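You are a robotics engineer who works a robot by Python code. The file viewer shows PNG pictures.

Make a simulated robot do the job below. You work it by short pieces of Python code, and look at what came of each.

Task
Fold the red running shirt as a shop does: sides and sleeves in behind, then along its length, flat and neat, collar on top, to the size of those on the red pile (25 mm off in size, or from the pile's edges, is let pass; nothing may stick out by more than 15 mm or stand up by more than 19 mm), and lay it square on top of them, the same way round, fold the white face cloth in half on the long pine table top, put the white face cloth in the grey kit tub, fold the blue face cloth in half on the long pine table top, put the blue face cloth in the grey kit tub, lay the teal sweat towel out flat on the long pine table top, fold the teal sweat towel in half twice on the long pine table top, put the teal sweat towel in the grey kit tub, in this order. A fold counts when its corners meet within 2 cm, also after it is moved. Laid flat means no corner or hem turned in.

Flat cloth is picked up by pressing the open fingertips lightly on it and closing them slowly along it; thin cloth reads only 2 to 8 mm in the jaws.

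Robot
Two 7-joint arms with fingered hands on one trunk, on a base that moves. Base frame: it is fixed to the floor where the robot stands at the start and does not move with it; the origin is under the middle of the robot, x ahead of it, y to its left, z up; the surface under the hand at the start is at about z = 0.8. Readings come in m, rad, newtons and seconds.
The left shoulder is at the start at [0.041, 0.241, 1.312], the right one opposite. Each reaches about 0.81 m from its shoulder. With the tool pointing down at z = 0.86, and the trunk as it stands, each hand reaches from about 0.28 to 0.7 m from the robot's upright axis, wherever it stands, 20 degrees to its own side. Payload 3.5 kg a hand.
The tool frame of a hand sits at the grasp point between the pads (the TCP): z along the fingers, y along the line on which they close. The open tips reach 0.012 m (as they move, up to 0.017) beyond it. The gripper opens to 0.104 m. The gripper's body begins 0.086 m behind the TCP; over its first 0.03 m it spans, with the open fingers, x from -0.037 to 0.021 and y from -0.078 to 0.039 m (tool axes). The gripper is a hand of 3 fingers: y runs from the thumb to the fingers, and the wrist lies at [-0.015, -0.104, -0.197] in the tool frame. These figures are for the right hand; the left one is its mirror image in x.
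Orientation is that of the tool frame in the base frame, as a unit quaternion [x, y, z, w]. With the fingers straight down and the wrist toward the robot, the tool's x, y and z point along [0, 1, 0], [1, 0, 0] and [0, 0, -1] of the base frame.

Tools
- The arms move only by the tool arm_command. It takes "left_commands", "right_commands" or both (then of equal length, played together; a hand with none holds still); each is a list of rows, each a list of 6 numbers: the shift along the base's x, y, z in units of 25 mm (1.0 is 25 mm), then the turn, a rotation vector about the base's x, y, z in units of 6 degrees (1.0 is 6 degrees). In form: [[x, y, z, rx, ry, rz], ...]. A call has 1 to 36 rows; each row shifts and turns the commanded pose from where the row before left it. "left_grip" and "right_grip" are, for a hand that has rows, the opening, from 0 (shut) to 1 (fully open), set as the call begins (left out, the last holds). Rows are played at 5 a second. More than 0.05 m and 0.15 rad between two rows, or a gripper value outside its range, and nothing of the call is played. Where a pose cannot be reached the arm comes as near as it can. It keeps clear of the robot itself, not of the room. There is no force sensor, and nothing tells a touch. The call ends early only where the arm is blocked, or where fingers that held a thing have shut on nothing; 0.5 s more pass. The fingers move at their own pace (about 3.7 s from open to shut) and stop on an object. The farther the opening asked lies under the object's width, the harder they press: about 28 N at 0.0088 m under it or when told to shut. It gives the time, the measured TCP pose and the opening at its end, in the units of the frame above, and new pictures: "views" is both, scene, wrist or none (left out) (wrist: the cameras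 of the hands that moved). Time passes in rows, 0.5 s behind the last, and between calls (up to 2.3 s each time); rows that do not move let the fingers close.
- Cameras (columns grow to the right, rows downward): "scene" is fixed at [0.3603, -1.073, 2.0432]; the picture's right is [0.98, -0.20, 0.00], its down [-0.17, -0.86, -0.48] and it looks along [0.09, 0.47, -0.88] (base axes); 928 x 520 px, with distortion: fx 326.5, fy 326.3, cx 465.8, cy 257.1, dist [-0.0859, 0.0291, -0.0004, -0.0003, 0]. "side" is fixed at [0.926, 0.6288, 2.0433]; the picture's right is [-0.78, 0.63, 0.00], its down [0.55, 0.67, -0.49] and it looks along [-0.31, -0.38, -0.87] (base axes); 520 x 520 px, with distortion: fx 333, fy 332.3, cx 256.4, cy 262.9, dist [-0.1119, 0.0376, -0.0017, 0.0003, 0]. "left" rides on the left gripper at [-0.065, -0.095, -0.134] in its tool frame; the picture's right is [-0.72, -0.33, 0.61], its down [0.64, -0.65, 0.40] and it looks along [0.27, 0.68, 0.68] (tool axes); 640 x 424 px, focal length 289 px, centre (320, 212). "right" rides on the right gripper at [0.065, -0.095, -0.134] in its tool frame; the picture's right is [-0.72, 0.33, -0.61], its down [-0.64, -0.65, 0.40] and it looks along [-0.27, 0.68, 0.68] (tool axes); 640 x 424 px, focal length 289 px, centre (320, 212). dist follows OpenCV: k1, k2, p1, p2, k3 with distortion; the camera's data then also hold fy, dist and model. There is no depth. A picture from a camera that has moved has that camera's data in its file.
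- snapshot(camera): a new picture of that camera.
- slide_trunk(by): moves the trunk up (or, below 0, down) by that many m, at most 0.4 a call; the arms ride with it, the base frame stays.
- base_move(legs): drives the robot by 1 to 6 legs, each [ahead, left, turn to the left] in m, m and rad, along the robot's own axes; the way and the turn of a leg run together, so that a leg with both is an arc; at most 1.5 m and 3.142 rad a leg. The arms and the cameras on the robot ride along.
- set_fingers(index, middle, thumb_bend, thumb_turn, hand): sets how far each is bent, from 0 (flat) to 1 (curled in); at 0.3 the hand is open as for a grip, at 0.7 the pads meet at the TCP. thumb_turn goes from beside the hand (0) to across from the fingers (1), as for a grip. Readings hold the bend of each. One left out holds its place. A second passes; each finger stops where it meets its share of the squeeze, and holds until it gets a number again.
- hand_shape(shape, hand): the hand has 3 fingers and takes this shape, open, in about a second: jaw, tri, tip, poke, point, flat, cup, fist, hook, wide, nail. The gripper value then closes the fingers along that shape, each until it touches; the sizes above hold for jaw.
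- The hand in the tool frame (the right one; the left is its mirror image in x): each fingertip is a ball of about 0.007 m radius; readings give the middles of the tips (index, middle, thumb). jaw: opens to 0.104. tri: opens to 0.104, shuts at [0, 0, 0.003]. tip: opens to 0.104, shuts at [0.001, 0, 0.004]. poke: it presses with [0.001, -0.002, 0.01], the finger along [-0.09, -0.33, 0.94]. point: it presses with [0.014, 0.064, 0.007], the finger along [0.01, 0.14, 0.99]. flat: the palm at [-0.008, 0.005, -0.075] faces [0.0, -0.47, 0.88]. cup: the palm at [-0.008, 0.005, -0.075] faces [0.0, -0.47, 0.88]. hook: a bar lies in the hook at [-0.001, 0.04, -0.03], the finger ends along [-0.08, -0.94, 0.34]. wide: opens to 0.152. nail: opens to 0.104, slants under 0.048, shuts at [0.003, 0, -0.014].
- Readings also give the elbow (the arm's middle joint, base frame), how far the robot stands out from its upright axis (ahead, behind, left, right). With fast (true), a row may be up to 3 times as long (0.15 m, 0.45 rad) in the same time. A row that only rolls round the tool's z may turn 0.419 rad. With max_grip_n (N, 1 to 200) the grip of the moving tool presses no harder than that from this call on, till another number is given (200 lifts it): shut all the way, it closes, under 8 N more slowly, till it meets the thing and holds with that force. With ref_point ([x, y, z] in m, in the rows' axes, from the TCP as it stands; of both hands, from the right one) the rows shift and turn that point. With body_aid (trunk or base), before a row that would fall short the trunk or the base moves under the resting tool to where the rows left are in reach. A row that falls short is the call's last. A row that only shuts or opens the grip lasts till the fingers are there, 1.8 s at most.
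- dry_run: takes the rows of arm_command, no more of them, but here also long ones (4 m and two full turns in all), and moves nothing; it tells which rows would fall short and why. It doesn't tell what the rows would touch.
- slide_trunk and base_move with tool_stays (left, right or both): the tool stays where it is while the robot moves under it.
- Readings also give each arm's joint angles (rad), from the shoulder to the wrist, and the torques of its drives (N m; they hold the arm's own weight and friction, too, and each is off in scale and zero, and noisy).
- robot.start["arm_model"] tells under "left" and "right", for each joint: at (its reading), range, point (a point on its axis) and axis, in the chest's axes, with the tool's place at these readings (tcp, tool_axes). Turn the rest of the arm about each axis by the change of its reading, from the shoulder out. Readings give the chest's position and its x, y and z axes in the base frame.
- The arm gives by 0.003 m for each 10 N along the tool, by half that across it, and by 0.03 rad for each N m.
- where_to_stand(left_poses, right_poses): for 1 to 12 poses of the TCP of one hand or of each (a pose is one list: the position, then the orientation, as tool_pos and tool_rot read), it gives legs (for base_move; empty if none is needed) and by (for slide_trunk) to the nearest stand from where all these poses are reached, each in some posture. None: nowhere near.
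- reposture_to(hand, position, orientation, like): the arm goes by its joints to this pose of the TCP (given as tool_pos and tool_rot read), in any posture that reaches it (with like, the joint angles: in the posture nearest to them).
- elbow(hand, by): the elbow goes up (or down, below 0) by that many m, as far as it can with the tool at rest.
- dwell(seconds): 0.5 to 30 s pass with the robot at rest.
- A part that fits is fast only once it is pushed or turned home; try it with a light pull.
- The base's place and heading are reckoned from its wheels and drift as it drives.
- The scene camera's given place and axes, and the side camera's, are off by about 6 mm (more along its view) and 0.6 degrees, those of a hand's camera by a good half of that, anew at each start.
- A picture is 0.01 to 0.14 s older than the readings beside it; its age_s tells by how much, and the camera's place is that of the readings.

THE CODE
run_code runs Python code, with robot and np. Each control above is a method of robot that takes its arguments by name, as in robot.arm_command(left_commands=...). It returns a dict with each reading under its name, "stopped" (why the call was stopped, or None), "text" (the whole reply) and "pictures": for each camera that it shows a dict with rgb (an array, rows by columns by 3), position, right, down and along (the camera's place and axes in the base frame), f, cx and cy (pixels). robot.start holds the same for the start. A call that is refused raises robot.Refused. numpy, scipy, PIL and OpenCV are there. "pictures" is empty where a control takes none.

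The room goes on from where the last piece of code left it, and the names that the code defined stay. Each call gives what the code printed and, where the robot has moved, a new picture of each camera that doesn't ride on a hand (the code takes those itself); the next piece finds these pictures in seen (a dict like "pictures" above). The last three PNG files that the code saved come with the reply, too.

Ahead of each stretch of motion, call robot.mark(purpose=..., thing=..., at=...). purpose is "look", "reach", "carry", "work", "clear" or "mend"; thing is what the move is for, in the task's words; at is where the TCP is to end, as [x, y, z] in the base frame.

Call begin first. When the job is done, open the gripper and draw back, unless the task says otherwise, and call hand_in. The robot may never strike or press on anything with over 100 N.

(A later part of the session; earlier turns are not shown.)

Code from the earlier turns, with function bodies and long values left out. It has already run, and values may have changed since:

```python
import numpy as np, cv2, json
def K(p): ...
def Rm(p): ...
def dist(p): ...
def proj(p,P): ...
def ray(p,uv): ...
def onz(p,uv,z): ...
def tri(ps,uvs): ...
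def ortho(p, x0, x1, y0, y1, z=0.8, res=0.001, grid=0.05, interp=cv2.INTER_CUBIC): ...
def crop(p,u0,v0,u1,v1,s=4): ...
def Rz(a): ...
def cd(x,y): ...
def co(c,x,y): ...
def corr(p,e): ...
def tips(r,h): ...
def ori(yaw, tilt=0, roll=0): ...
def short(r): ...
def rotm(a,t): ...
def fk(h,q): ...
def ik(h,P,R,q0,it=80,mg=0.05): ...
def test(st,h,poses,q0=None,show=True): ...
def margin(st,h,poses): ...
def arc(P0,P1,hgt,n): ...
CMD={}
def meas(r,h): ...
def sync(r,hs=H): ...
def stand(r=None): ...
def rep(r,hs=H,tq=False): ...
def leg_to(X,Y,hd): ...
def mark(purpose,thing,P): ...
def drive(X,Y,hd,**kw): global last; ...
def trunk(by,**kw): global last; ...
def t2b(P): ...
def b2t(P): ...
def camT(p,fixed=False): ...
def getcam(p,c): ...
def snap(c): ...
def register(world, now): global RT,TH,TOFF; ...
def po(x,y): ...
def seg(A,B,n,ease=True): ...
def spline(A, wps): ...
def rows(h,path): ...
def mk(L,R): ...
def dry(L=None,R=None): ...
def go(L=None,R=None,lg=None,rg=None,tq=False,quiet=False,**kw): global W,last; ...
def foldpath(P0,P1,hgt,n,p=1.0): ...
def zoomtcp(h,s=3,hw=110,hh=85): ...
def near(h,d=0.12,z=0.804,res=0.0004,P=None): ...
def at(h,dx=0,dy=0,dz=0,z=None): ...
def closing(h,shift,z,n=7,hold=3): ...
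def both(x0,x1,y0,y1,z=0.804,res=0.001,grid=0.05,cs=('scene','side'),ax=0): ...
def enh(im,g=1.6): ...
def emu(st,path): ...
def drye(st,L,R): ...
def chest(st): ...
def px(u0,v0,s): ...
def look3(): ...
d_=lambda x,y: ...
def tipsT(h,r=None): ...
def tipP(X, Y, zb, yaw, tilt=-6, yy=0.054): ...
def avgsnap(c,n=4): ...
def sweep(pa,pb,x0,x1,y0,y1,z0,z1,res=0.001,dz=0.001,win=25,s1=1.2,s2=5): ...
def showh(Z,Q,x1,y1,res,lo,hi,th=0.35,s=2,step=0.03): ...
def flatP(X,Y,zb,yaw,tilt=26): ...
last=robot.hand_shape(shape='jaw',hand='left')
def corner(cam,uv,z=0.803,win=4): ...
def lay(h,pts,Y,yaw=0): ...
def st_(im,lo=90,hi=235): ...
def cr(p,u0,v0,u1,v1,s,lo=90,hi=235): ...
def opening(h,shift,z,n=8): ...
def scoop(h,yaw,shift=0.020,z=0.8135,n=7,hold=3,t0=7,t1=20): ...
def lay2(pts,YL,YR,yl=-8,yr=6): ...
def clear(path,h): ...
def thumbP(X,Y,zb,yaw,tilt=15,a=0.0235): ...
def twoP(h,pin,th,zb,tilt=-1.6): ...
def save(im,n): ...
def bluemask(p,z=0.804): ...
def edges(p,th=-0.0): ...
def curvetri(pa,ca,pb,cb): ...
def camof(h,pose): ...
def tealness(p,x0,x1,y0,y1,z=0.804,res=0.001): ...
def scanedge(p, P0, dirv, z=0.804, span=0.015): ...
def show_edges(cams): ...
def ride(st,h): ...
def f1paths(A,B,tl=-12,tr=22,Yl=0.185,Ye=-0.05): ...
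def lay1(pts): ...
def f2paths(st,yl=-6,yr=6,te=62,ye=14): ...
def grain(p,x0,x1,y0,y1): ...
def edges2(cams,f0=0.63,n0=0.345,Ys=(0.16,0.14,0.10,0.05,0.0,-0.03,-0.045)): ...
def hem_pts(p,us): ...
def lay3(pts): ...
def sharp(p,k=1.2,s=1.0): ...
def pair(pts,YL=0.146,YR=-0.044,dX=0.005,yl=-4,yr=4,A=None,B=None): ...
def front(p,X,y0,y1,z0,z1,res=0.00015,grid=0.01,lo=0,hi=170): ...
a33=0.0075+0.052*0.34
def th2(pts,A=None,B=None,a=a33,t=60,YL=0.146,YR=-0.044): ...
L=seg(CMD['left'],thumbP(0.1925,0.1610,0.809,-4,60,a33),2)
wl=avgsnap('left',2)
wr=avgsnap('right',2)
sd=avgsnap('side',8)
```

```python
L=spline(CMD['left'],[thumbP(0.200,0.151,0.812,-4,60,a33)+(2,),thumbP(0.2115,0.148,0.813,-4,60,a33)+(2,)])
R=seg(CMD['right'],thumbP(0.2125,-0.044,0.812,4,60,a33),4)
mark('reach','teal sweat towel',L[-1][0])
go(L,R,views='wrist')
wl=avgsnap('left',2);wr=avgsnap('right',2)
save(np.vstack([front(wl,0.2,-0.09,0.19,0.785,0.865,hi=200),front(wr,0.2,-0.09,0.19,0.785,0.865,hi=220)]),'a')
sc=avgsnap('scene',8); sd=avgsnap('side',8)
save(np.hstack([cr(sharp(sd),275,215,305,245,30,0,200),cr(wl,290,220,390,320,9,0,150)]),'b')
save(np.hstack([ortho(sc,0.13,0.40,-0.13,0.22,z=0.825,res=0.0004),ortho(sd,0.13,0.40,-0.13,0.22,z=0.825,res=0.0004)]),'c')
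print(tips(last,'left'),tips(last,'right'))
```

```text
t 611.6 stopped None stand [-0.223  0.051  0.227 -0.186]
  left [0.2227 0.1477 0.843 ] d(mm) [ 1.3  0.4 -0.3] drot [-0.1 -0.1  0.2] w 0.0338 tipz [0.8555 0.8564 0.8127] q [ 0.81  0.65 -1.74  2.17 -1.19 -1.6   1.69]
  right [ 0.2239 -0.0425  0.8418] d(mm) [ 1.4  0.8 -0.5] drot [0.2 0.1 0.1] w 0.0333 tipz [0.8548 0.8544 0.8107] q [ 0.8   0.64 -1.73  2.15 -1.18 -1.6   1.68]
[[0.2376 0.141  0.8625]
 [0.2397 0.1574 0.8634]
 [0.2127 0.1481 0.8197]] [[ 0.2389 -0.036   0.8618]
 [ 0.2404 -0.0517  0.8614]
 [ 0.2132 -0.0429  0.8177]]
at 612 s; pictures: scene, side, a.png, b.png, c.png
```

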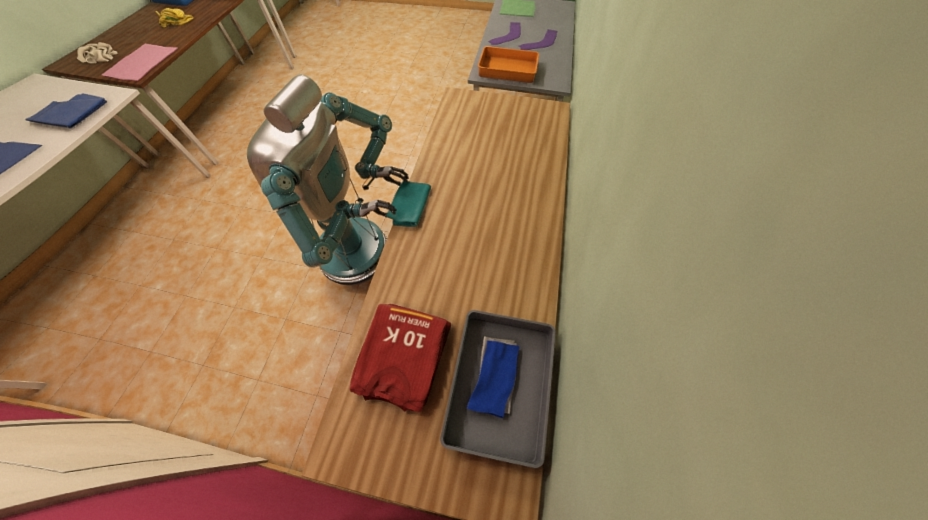

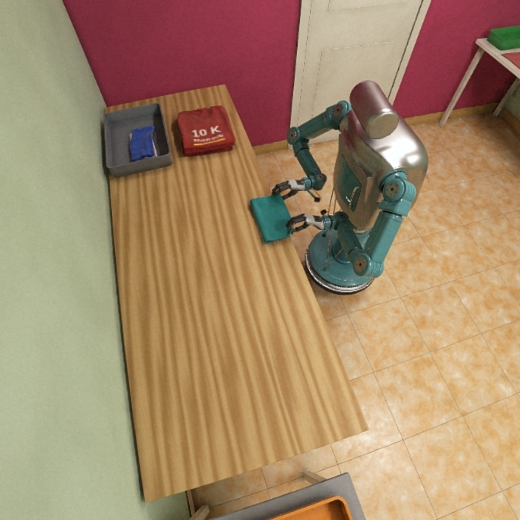

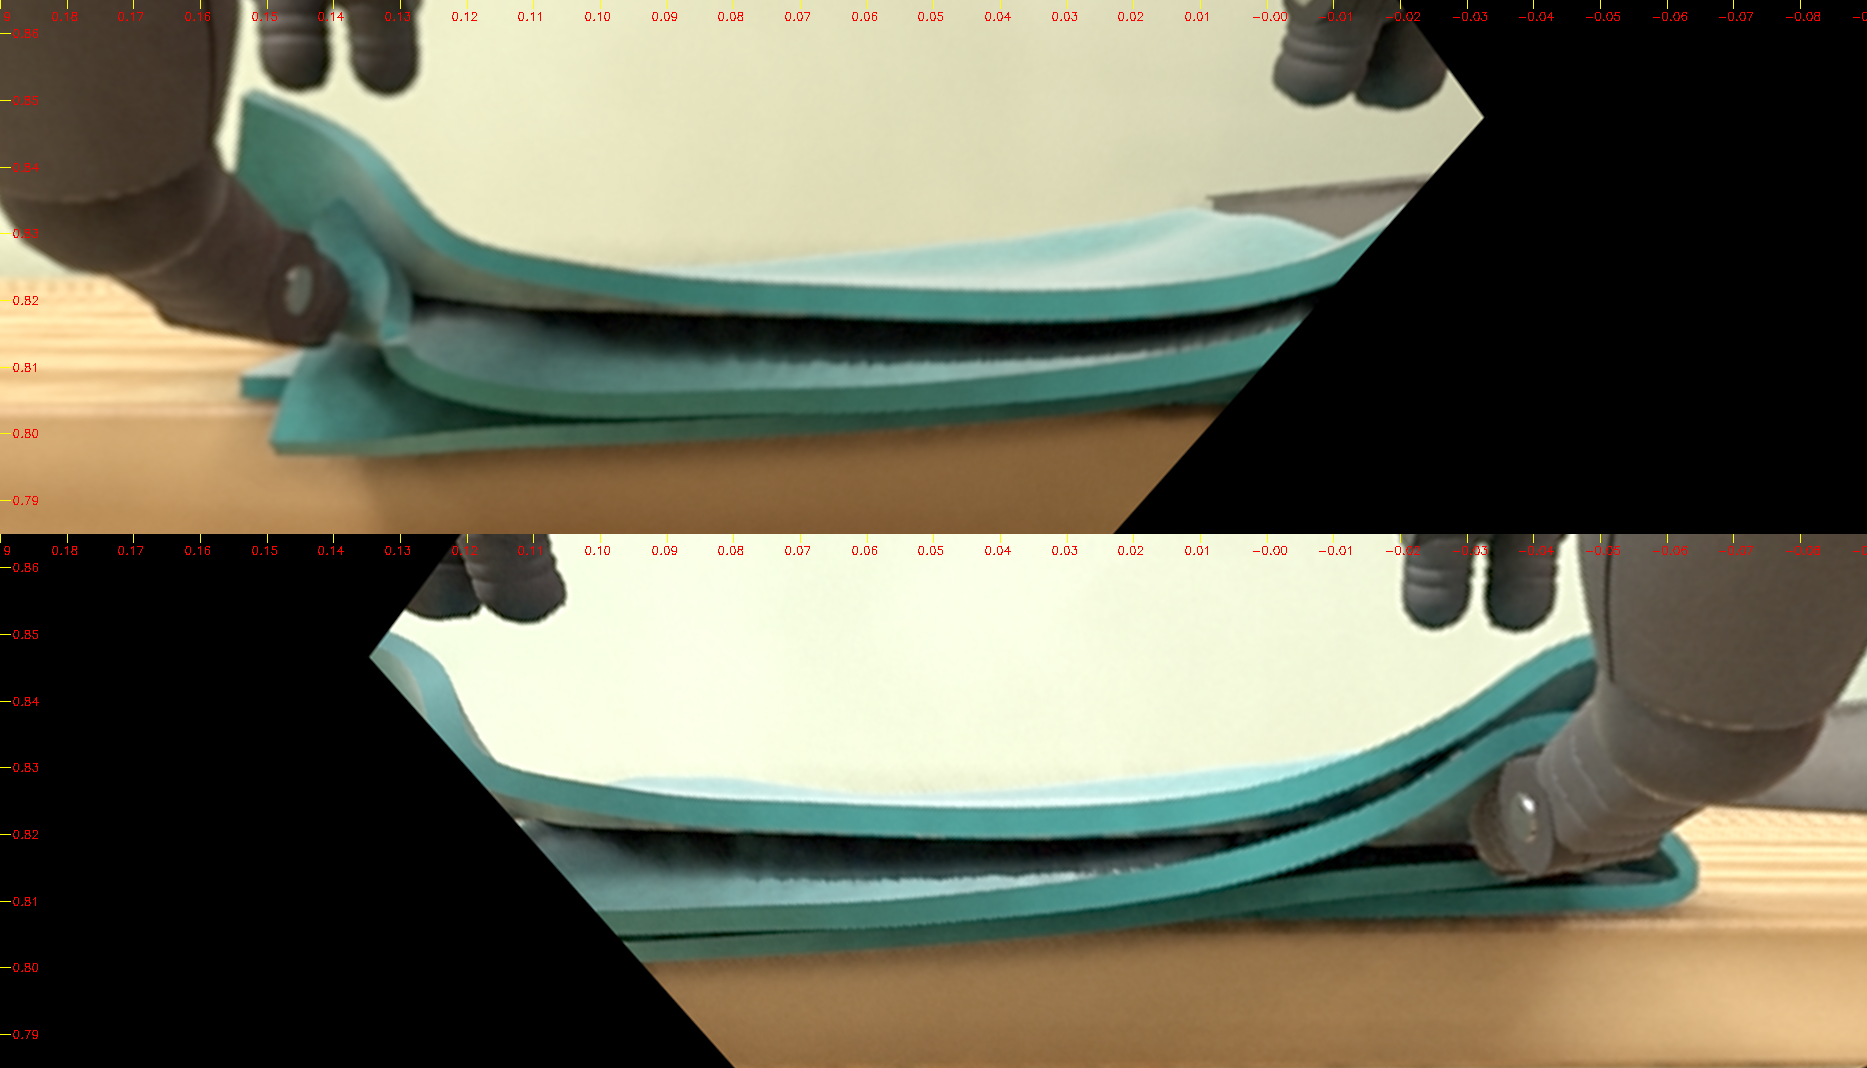

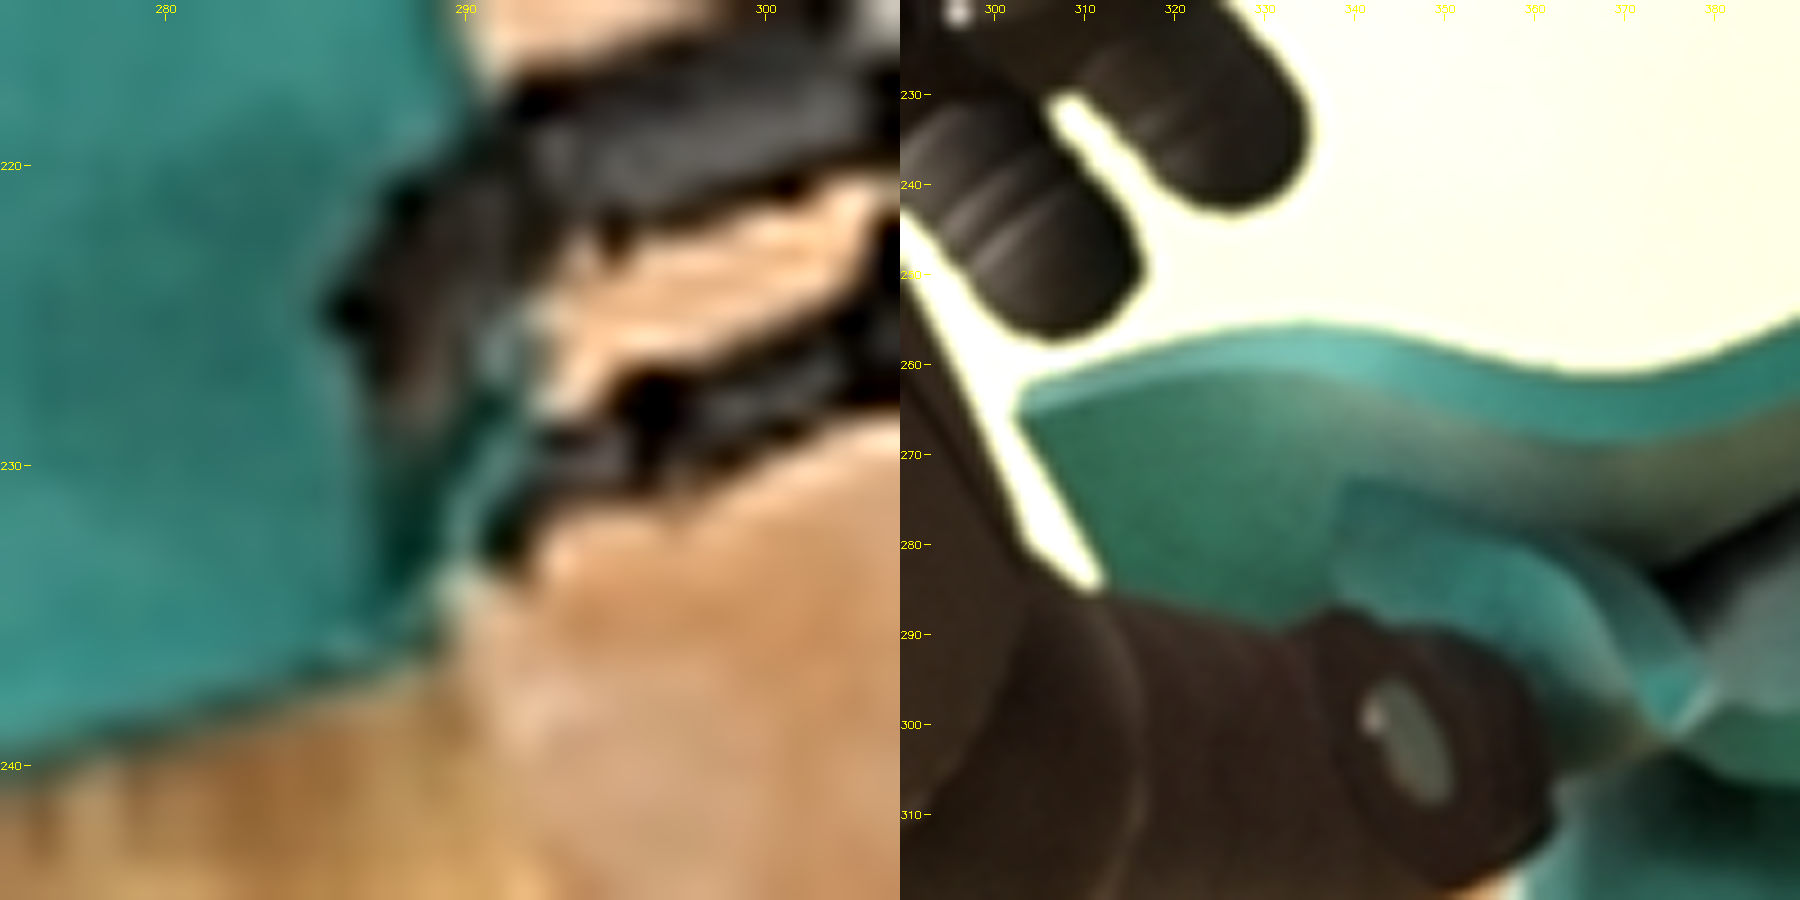

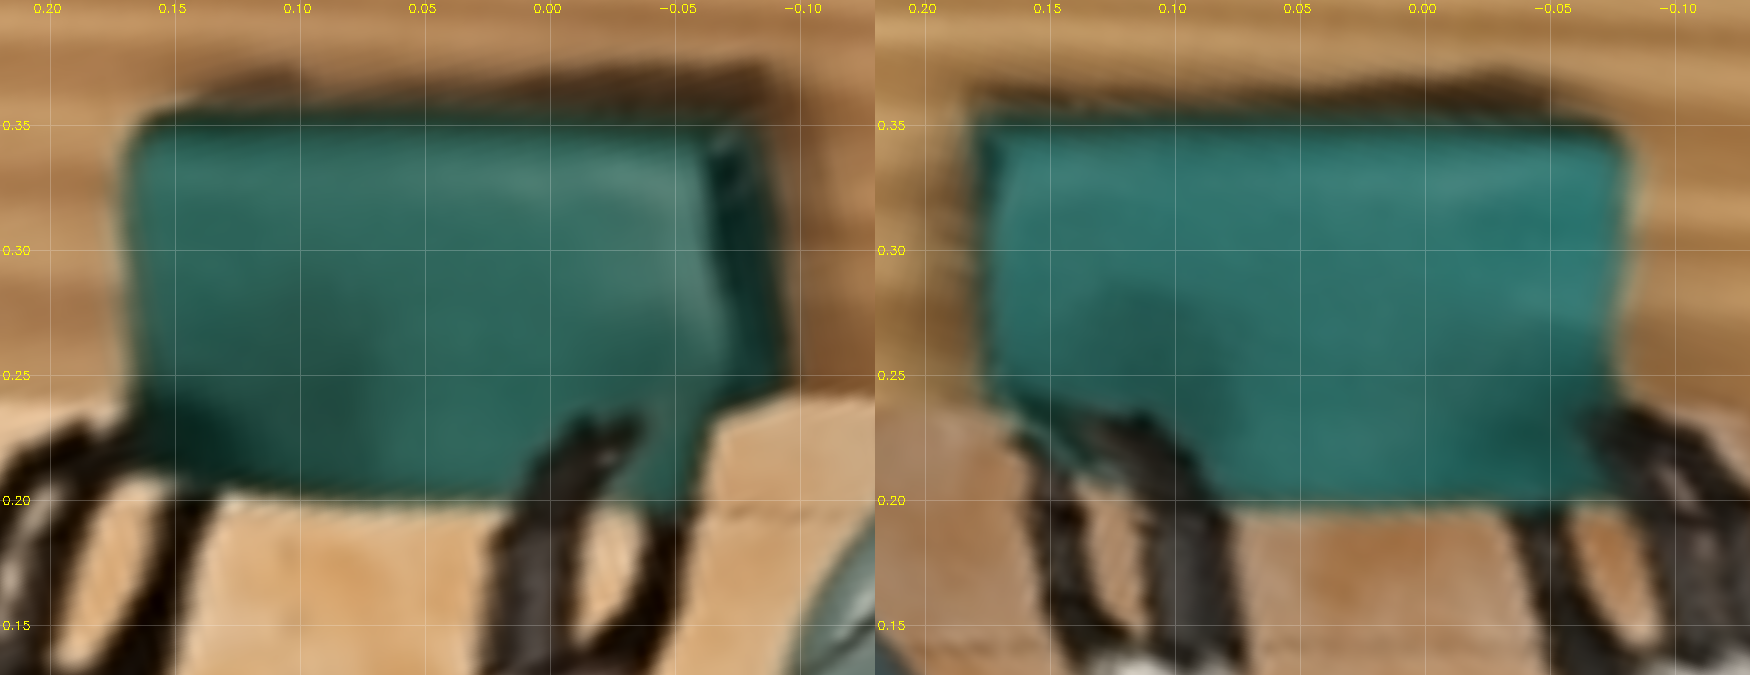

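```python
L=spline(CMD['left'],[thumbP(0.200,0.152,0.811,-4,60,a33)+(2,),thumbP(0.190,0.158,0.808,-4,60,a33)+(2,)])
mark('mend','teal sweat towel',L[-1][0])
go(L,None,views='wrist')
wl=avgsnap('left',2);wr=avgsnap('right',2)
save(np.vstack([front(wl,0.2,-0.09,0.19,0.785,0.865,hi=200),front(wr,0.2,-0.09,0.19,0.785,0.865,hi=220)]),'a')
sc=avgsnap('scene',8); sd=avgsnap('side',8)
save(np.hstack([cr(sharp(sd),275,215,305,245,30,0,200),cr(wl,300,230,400,330,9,0,150)]),'b')
print(tips(last,'left'),tips(last,'right'))
```

```text
t 612.6 stopped None stand [-0.223  0.051  0.227 -0.186]
  left [0.2015 0.157  0.8381] d(mm) [ 1.5 -0.3 -0.2] drot [-0.1 -0.1  0.2] w 0.0338 tipz [0.8506 0.8515 0.8078] q [ 0.79  0.68 -1.79  2.2  -1.25 -1.64  1.7 ]
[[0.2164 0.1503 0.8576]
 [0.2185 0.1667 0.8585]
 [0.1914 0.1574 0.8148]] [[ 0.2388 -0.0361  0.8619]
 [ 0.2403 -0.0517  0.8615]
 [ 0.2131 -0.043   0.8178]]
at 613 s; pictures: scene, side, a.png, b.png
```

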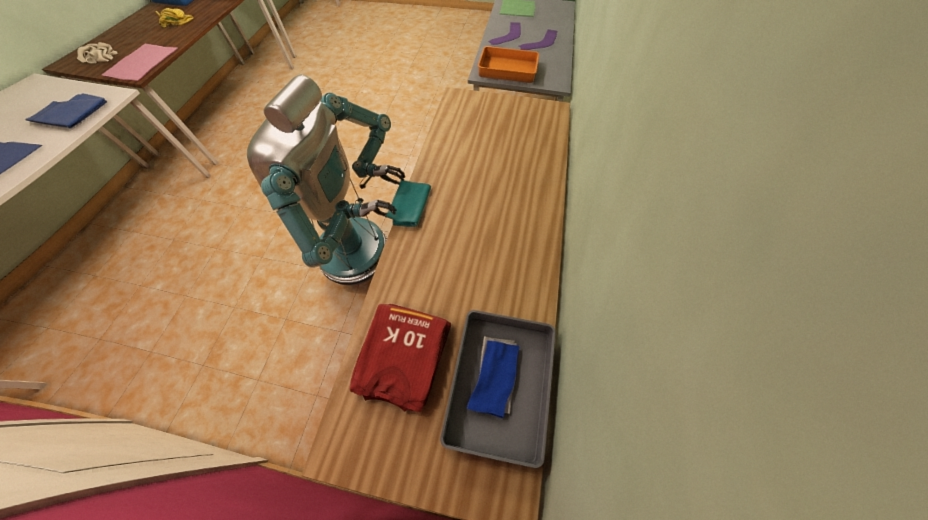

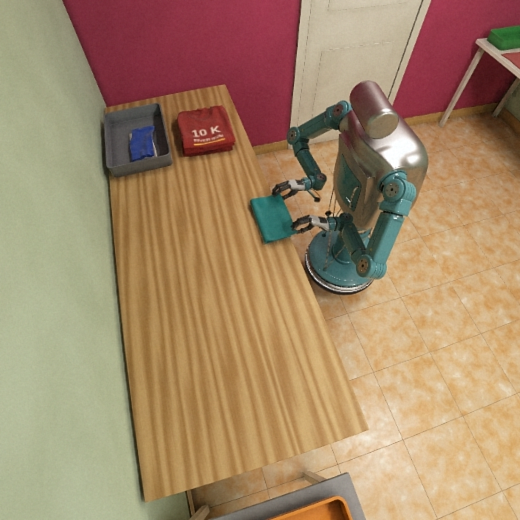

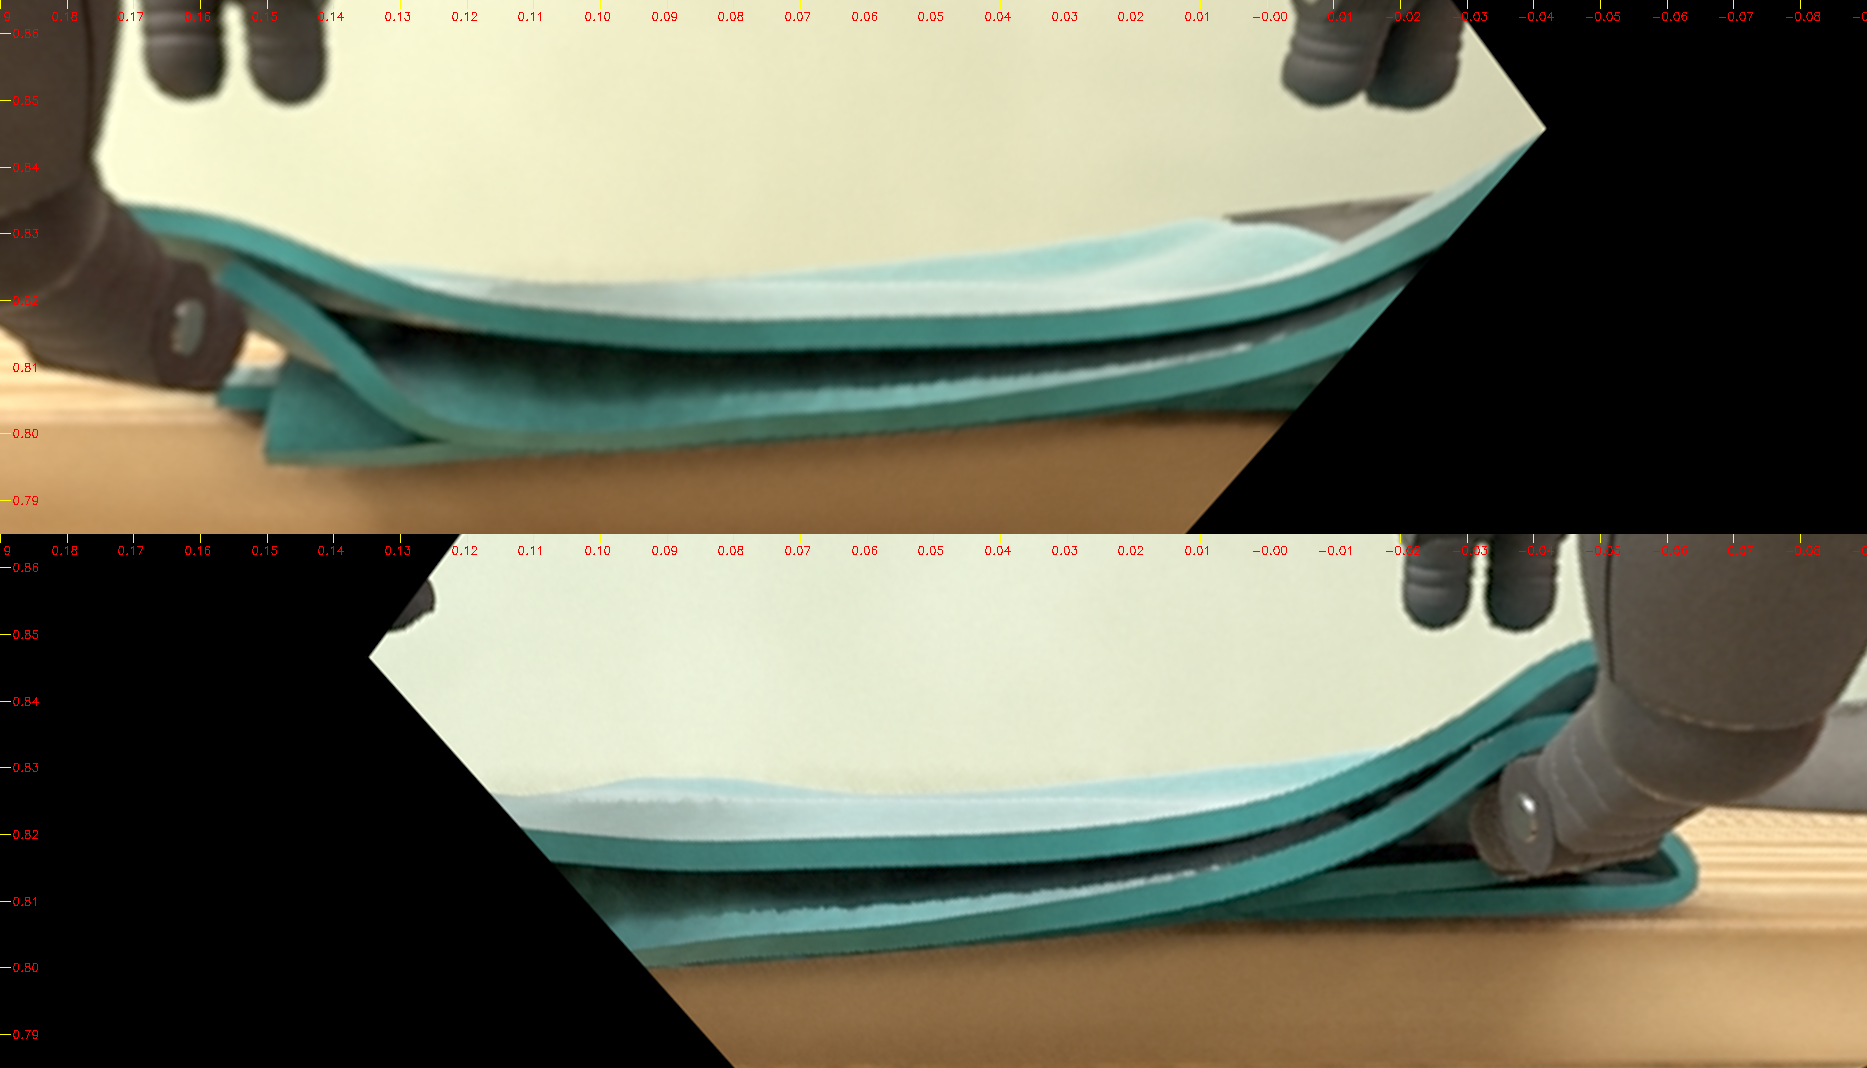

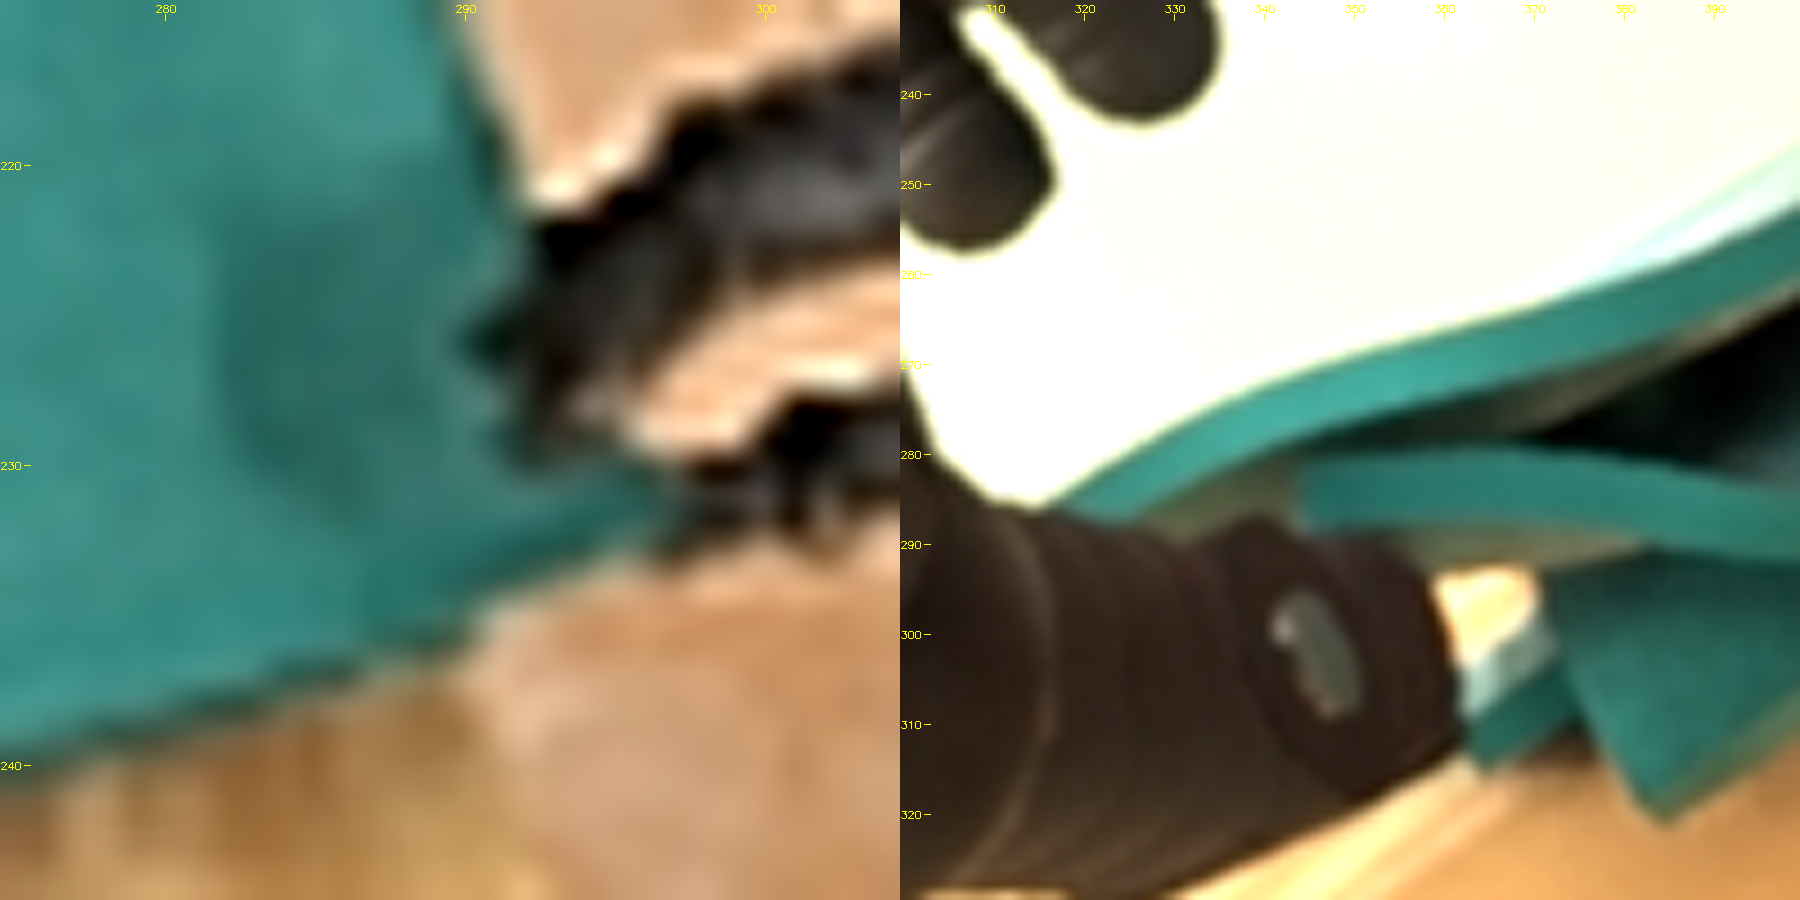

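```python
a50=0.0075+0.052*0.5
RR=ori(4,60);PR0=CMD['right'][0].copy()
R=[(PR0+np.array([-0.003,0,-0.005])*min(1,i/5),RR) for i in range(1,9)]
R+=spline(R[-1],[(np.array([0.238,-0.037,0.893]),RR,7)])
L=spline(CMD['left'],[thumbP(0.172,0.160,0.803,-4,60,0.029)+(3,),thumbP(0.165,0.125,0.808,-18,60,a50)+(6,),thumbP(0.168,0.078,0.814,-34,60,a50)+(6,)])
r=dry(L,R);print(margin(stand(),'left',L),margin(stand(),'right',R))
if 'fall short' not in r['text']:
    mark('reach','teal sweat towel',R[-1][0])
    go(L,R,0.5,0,views='wrist')
    wl=avgsnap('left',2);wr=avgsnap('right',2)
    save(np.vstack([front(wl,0.2,-0.09,0.19,0.785,0.905,hi=200),front(wr,0.2,-0.09,0.19,0.785,0.905,hi=220)]),'a')
    sc=avgsnap('scene',8); sd=avgsnap('side',8)
    save(np.hstack([cr(sc,370,160,440,240,12,0,220),cr(sd,245,175,315,255,12,10,220)]),'b')
    save(np.hstack([wl['rgb'],wr['rgb']]),'c')
    print(tips(last,'left'),tips(last,'right'),last['right_fingertips'])
```

```text
every row is in reach
left fingertips at the last pose, as now bent (base frame): [[0.202, -0.005, 0.87], [0.216, 0.004, 0.871], [0.192, 0.02, 0.828]]
right fingertips at the last pose, as now bent (base frame): [[0.229, -0.109, 0.913], [0.224, -0.125, 0.913], [0.202, -0.106, 0.869]]
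0.05422179840304231 0.04636706565944643
t 616.0 stopped None stand [-0.223  0.051  0.227 -0.186]
  left [0.1809 0.0699 0.8511] d(mm) [ 1.2 -0.1 -0.4] drot [ 0.1 -0.2  0.1] w 0.0491 tipz [0.8708 0.8701 0.8123] q [ 0.99  0.74 -1.92  2.23 -1.26 -1.18  1.87]
  right [ 0.2393 -0.0367  0.8932] d(mm) [1.3 0.3 0.2] drot [0.1 0.1 0.2] w 0.0 tipz [0.8888 0.8876 0.8737] q [ 0.88  0.64 -1.66  2.29 -1.07 -1.6   1.55]
[[0.194  0.0538 0.8778]
 [0.2037 0.0679 0.8771]
 [0.1688 0.0781 0.8193]] [[ 0.2463 -0.0303  0.8958]
 [ 0.2478 -0.0477  0.8946]
 [ 0.2367 -0.0364  0.8807]] [[0.0059, 0.0059, 0.0051], [-0.0116, 0.0051, 0.0059], [0.0005, -0.0121, 0.004]]
at 616 s; pictures: scene, side, a.png, b.png, c.png
```

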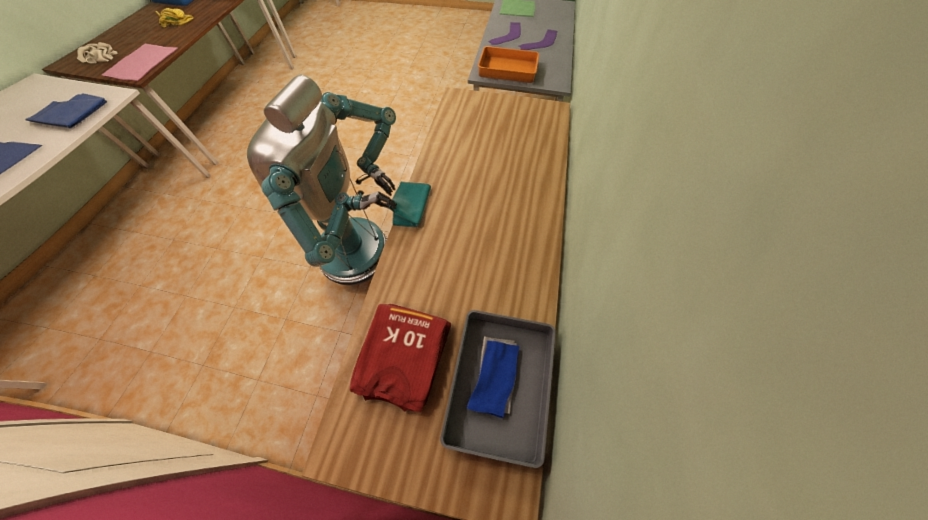

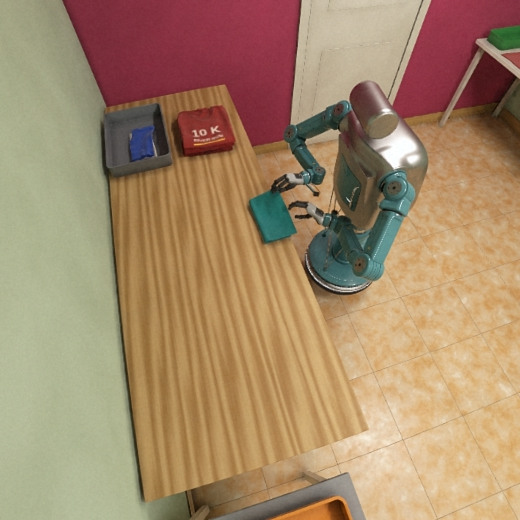

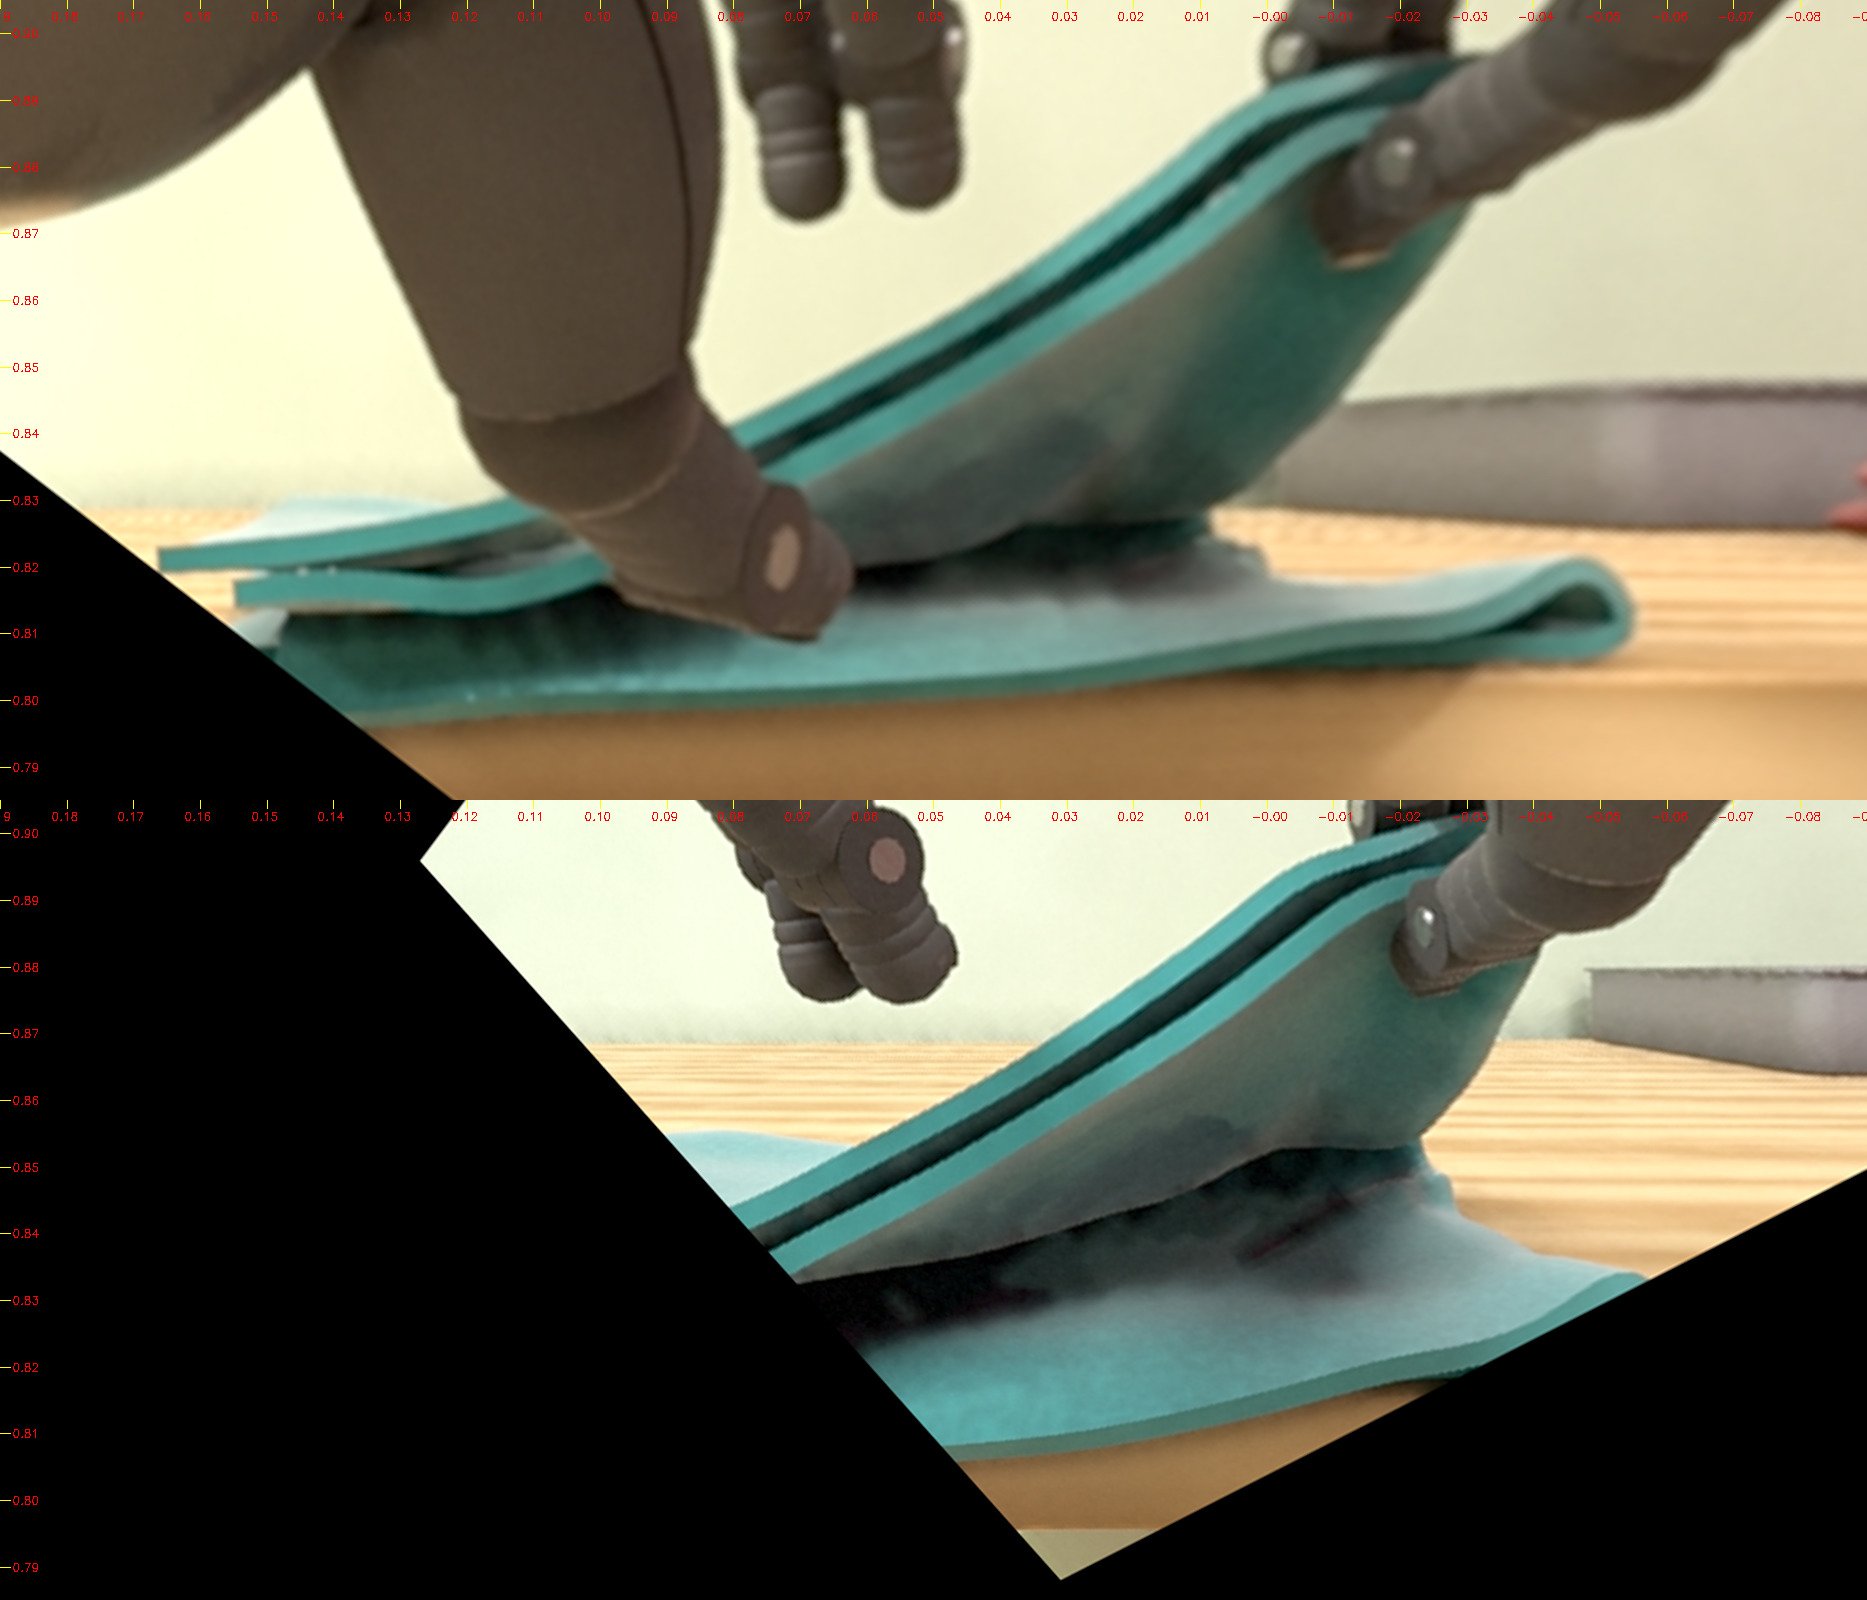

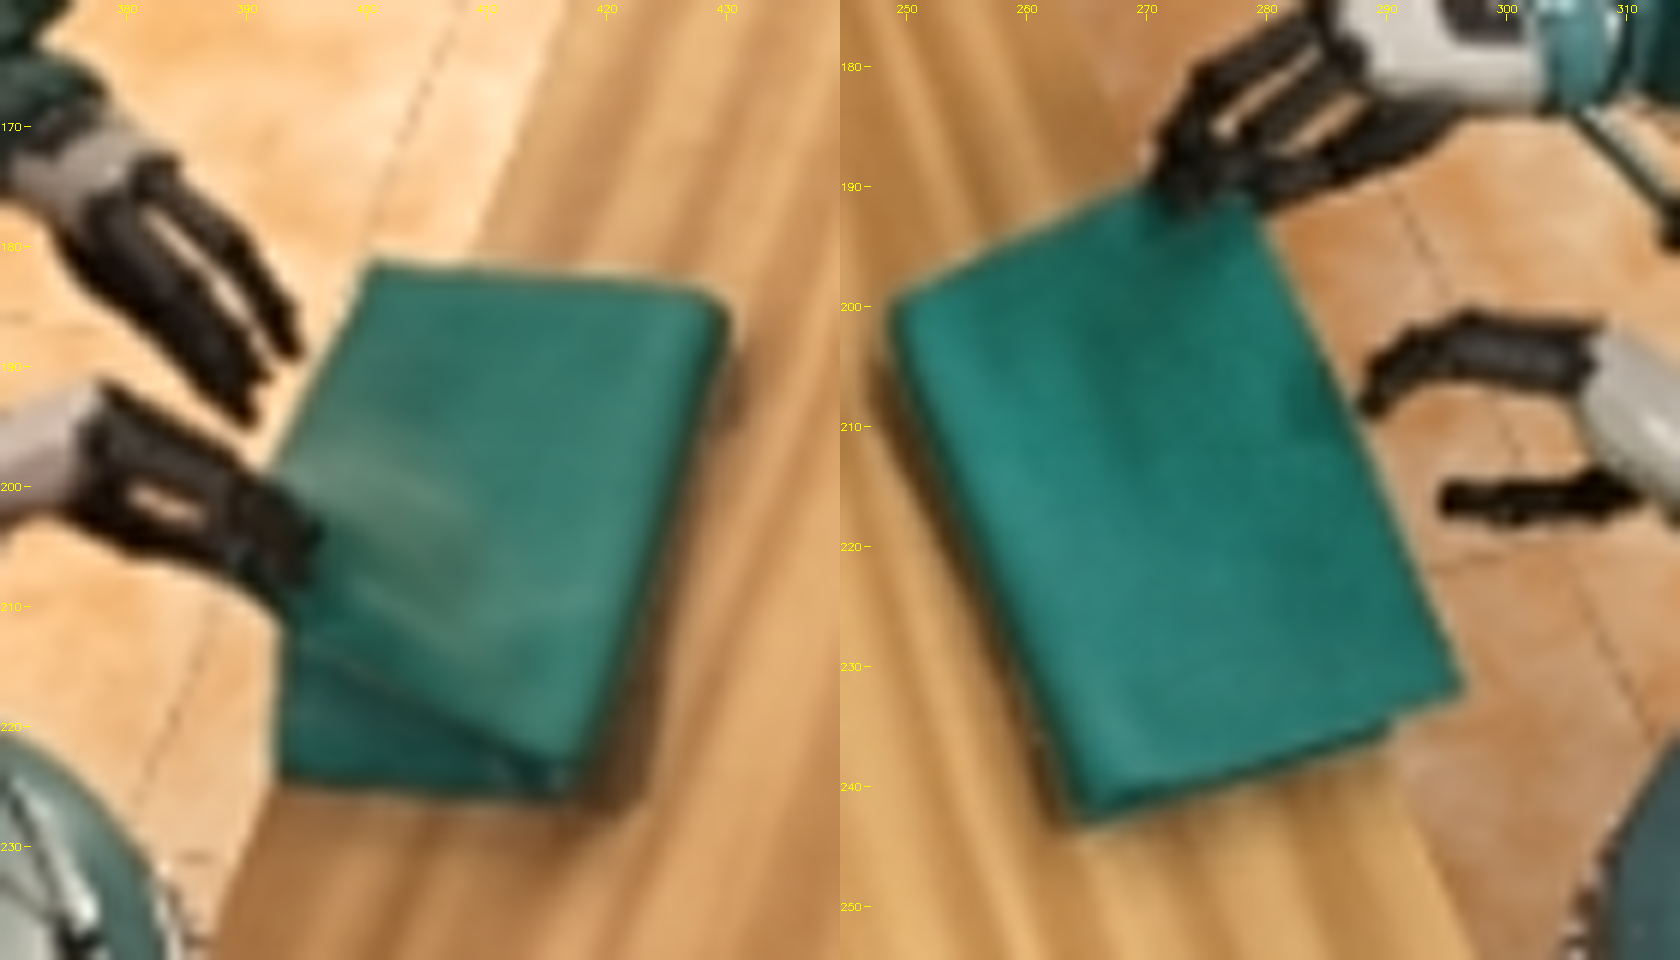

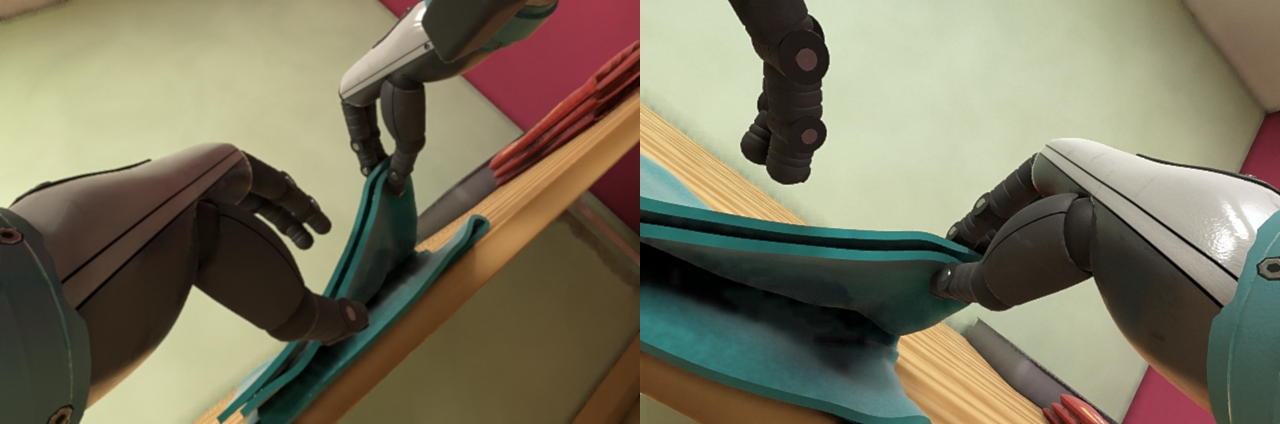

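```python
L=spline(CMD['left'],[thumbP(0.196,0.052,0.815,-34,60,a50)+(3,),thumbP(0.218,0.046,0.815,-34,60,a50)+(3,),thumbP(0.219,0.095,0.815,-20,60,a50)+(5,),thumbP(0.219,0.140,0.816,-4,60,a50)+(5,)])
r=dry(L,None)
if 'fall short' not in r['text']:
    mark('reach','teal sweat towel',L[-1][0])
    go(L,None,views='wrist')
    wl=avgsnap('left',2);wr=avgsnap('right',2)
    save(np.vstack([front(wl,0.2,-0.09,0.19,0.785,0.905,hi=200),front(wr,0.2,-0.09,0.19,0.785,0.905,hi=220)]),'a')
    sc=avgsnap('scene',8); sd=avgsnap('side',8)
    save(np.hstack([cr(sharp(sd),275,210,305,240,30,0,200),cr(sharp(sc),388,168,418,198,30,0,220)]),'b')
    print(tips(last,'left'))
```

```text
every row is in reach
left fingertips at the last pose, as now bent (base frame): [[0.288, 0.041, 0.88], [0.296, 0.057, 0.88], [0.26, 0.062, 0.823]]
t 619.7 stopped None stand [-0.223  0.051  0.227 -0.186]
  left [0.2341 0.1391 0.8532] d(mm) [ 1.   0.1 -0.3] drot [-0.   0.1 -0.1] w 0.0491 tipz [0.8729 0.8721 0.8145] q [ 0.86  0.63 -1.74  2.17 -1.13 -1.6   1.67]
[[0.2536 0.1318 0.8799]
 [0.255  0.1488 0.8791]
 [0.2194 0.14   0.8215]]
at 620 s; pictures: scene, side, a.png, b.png
```

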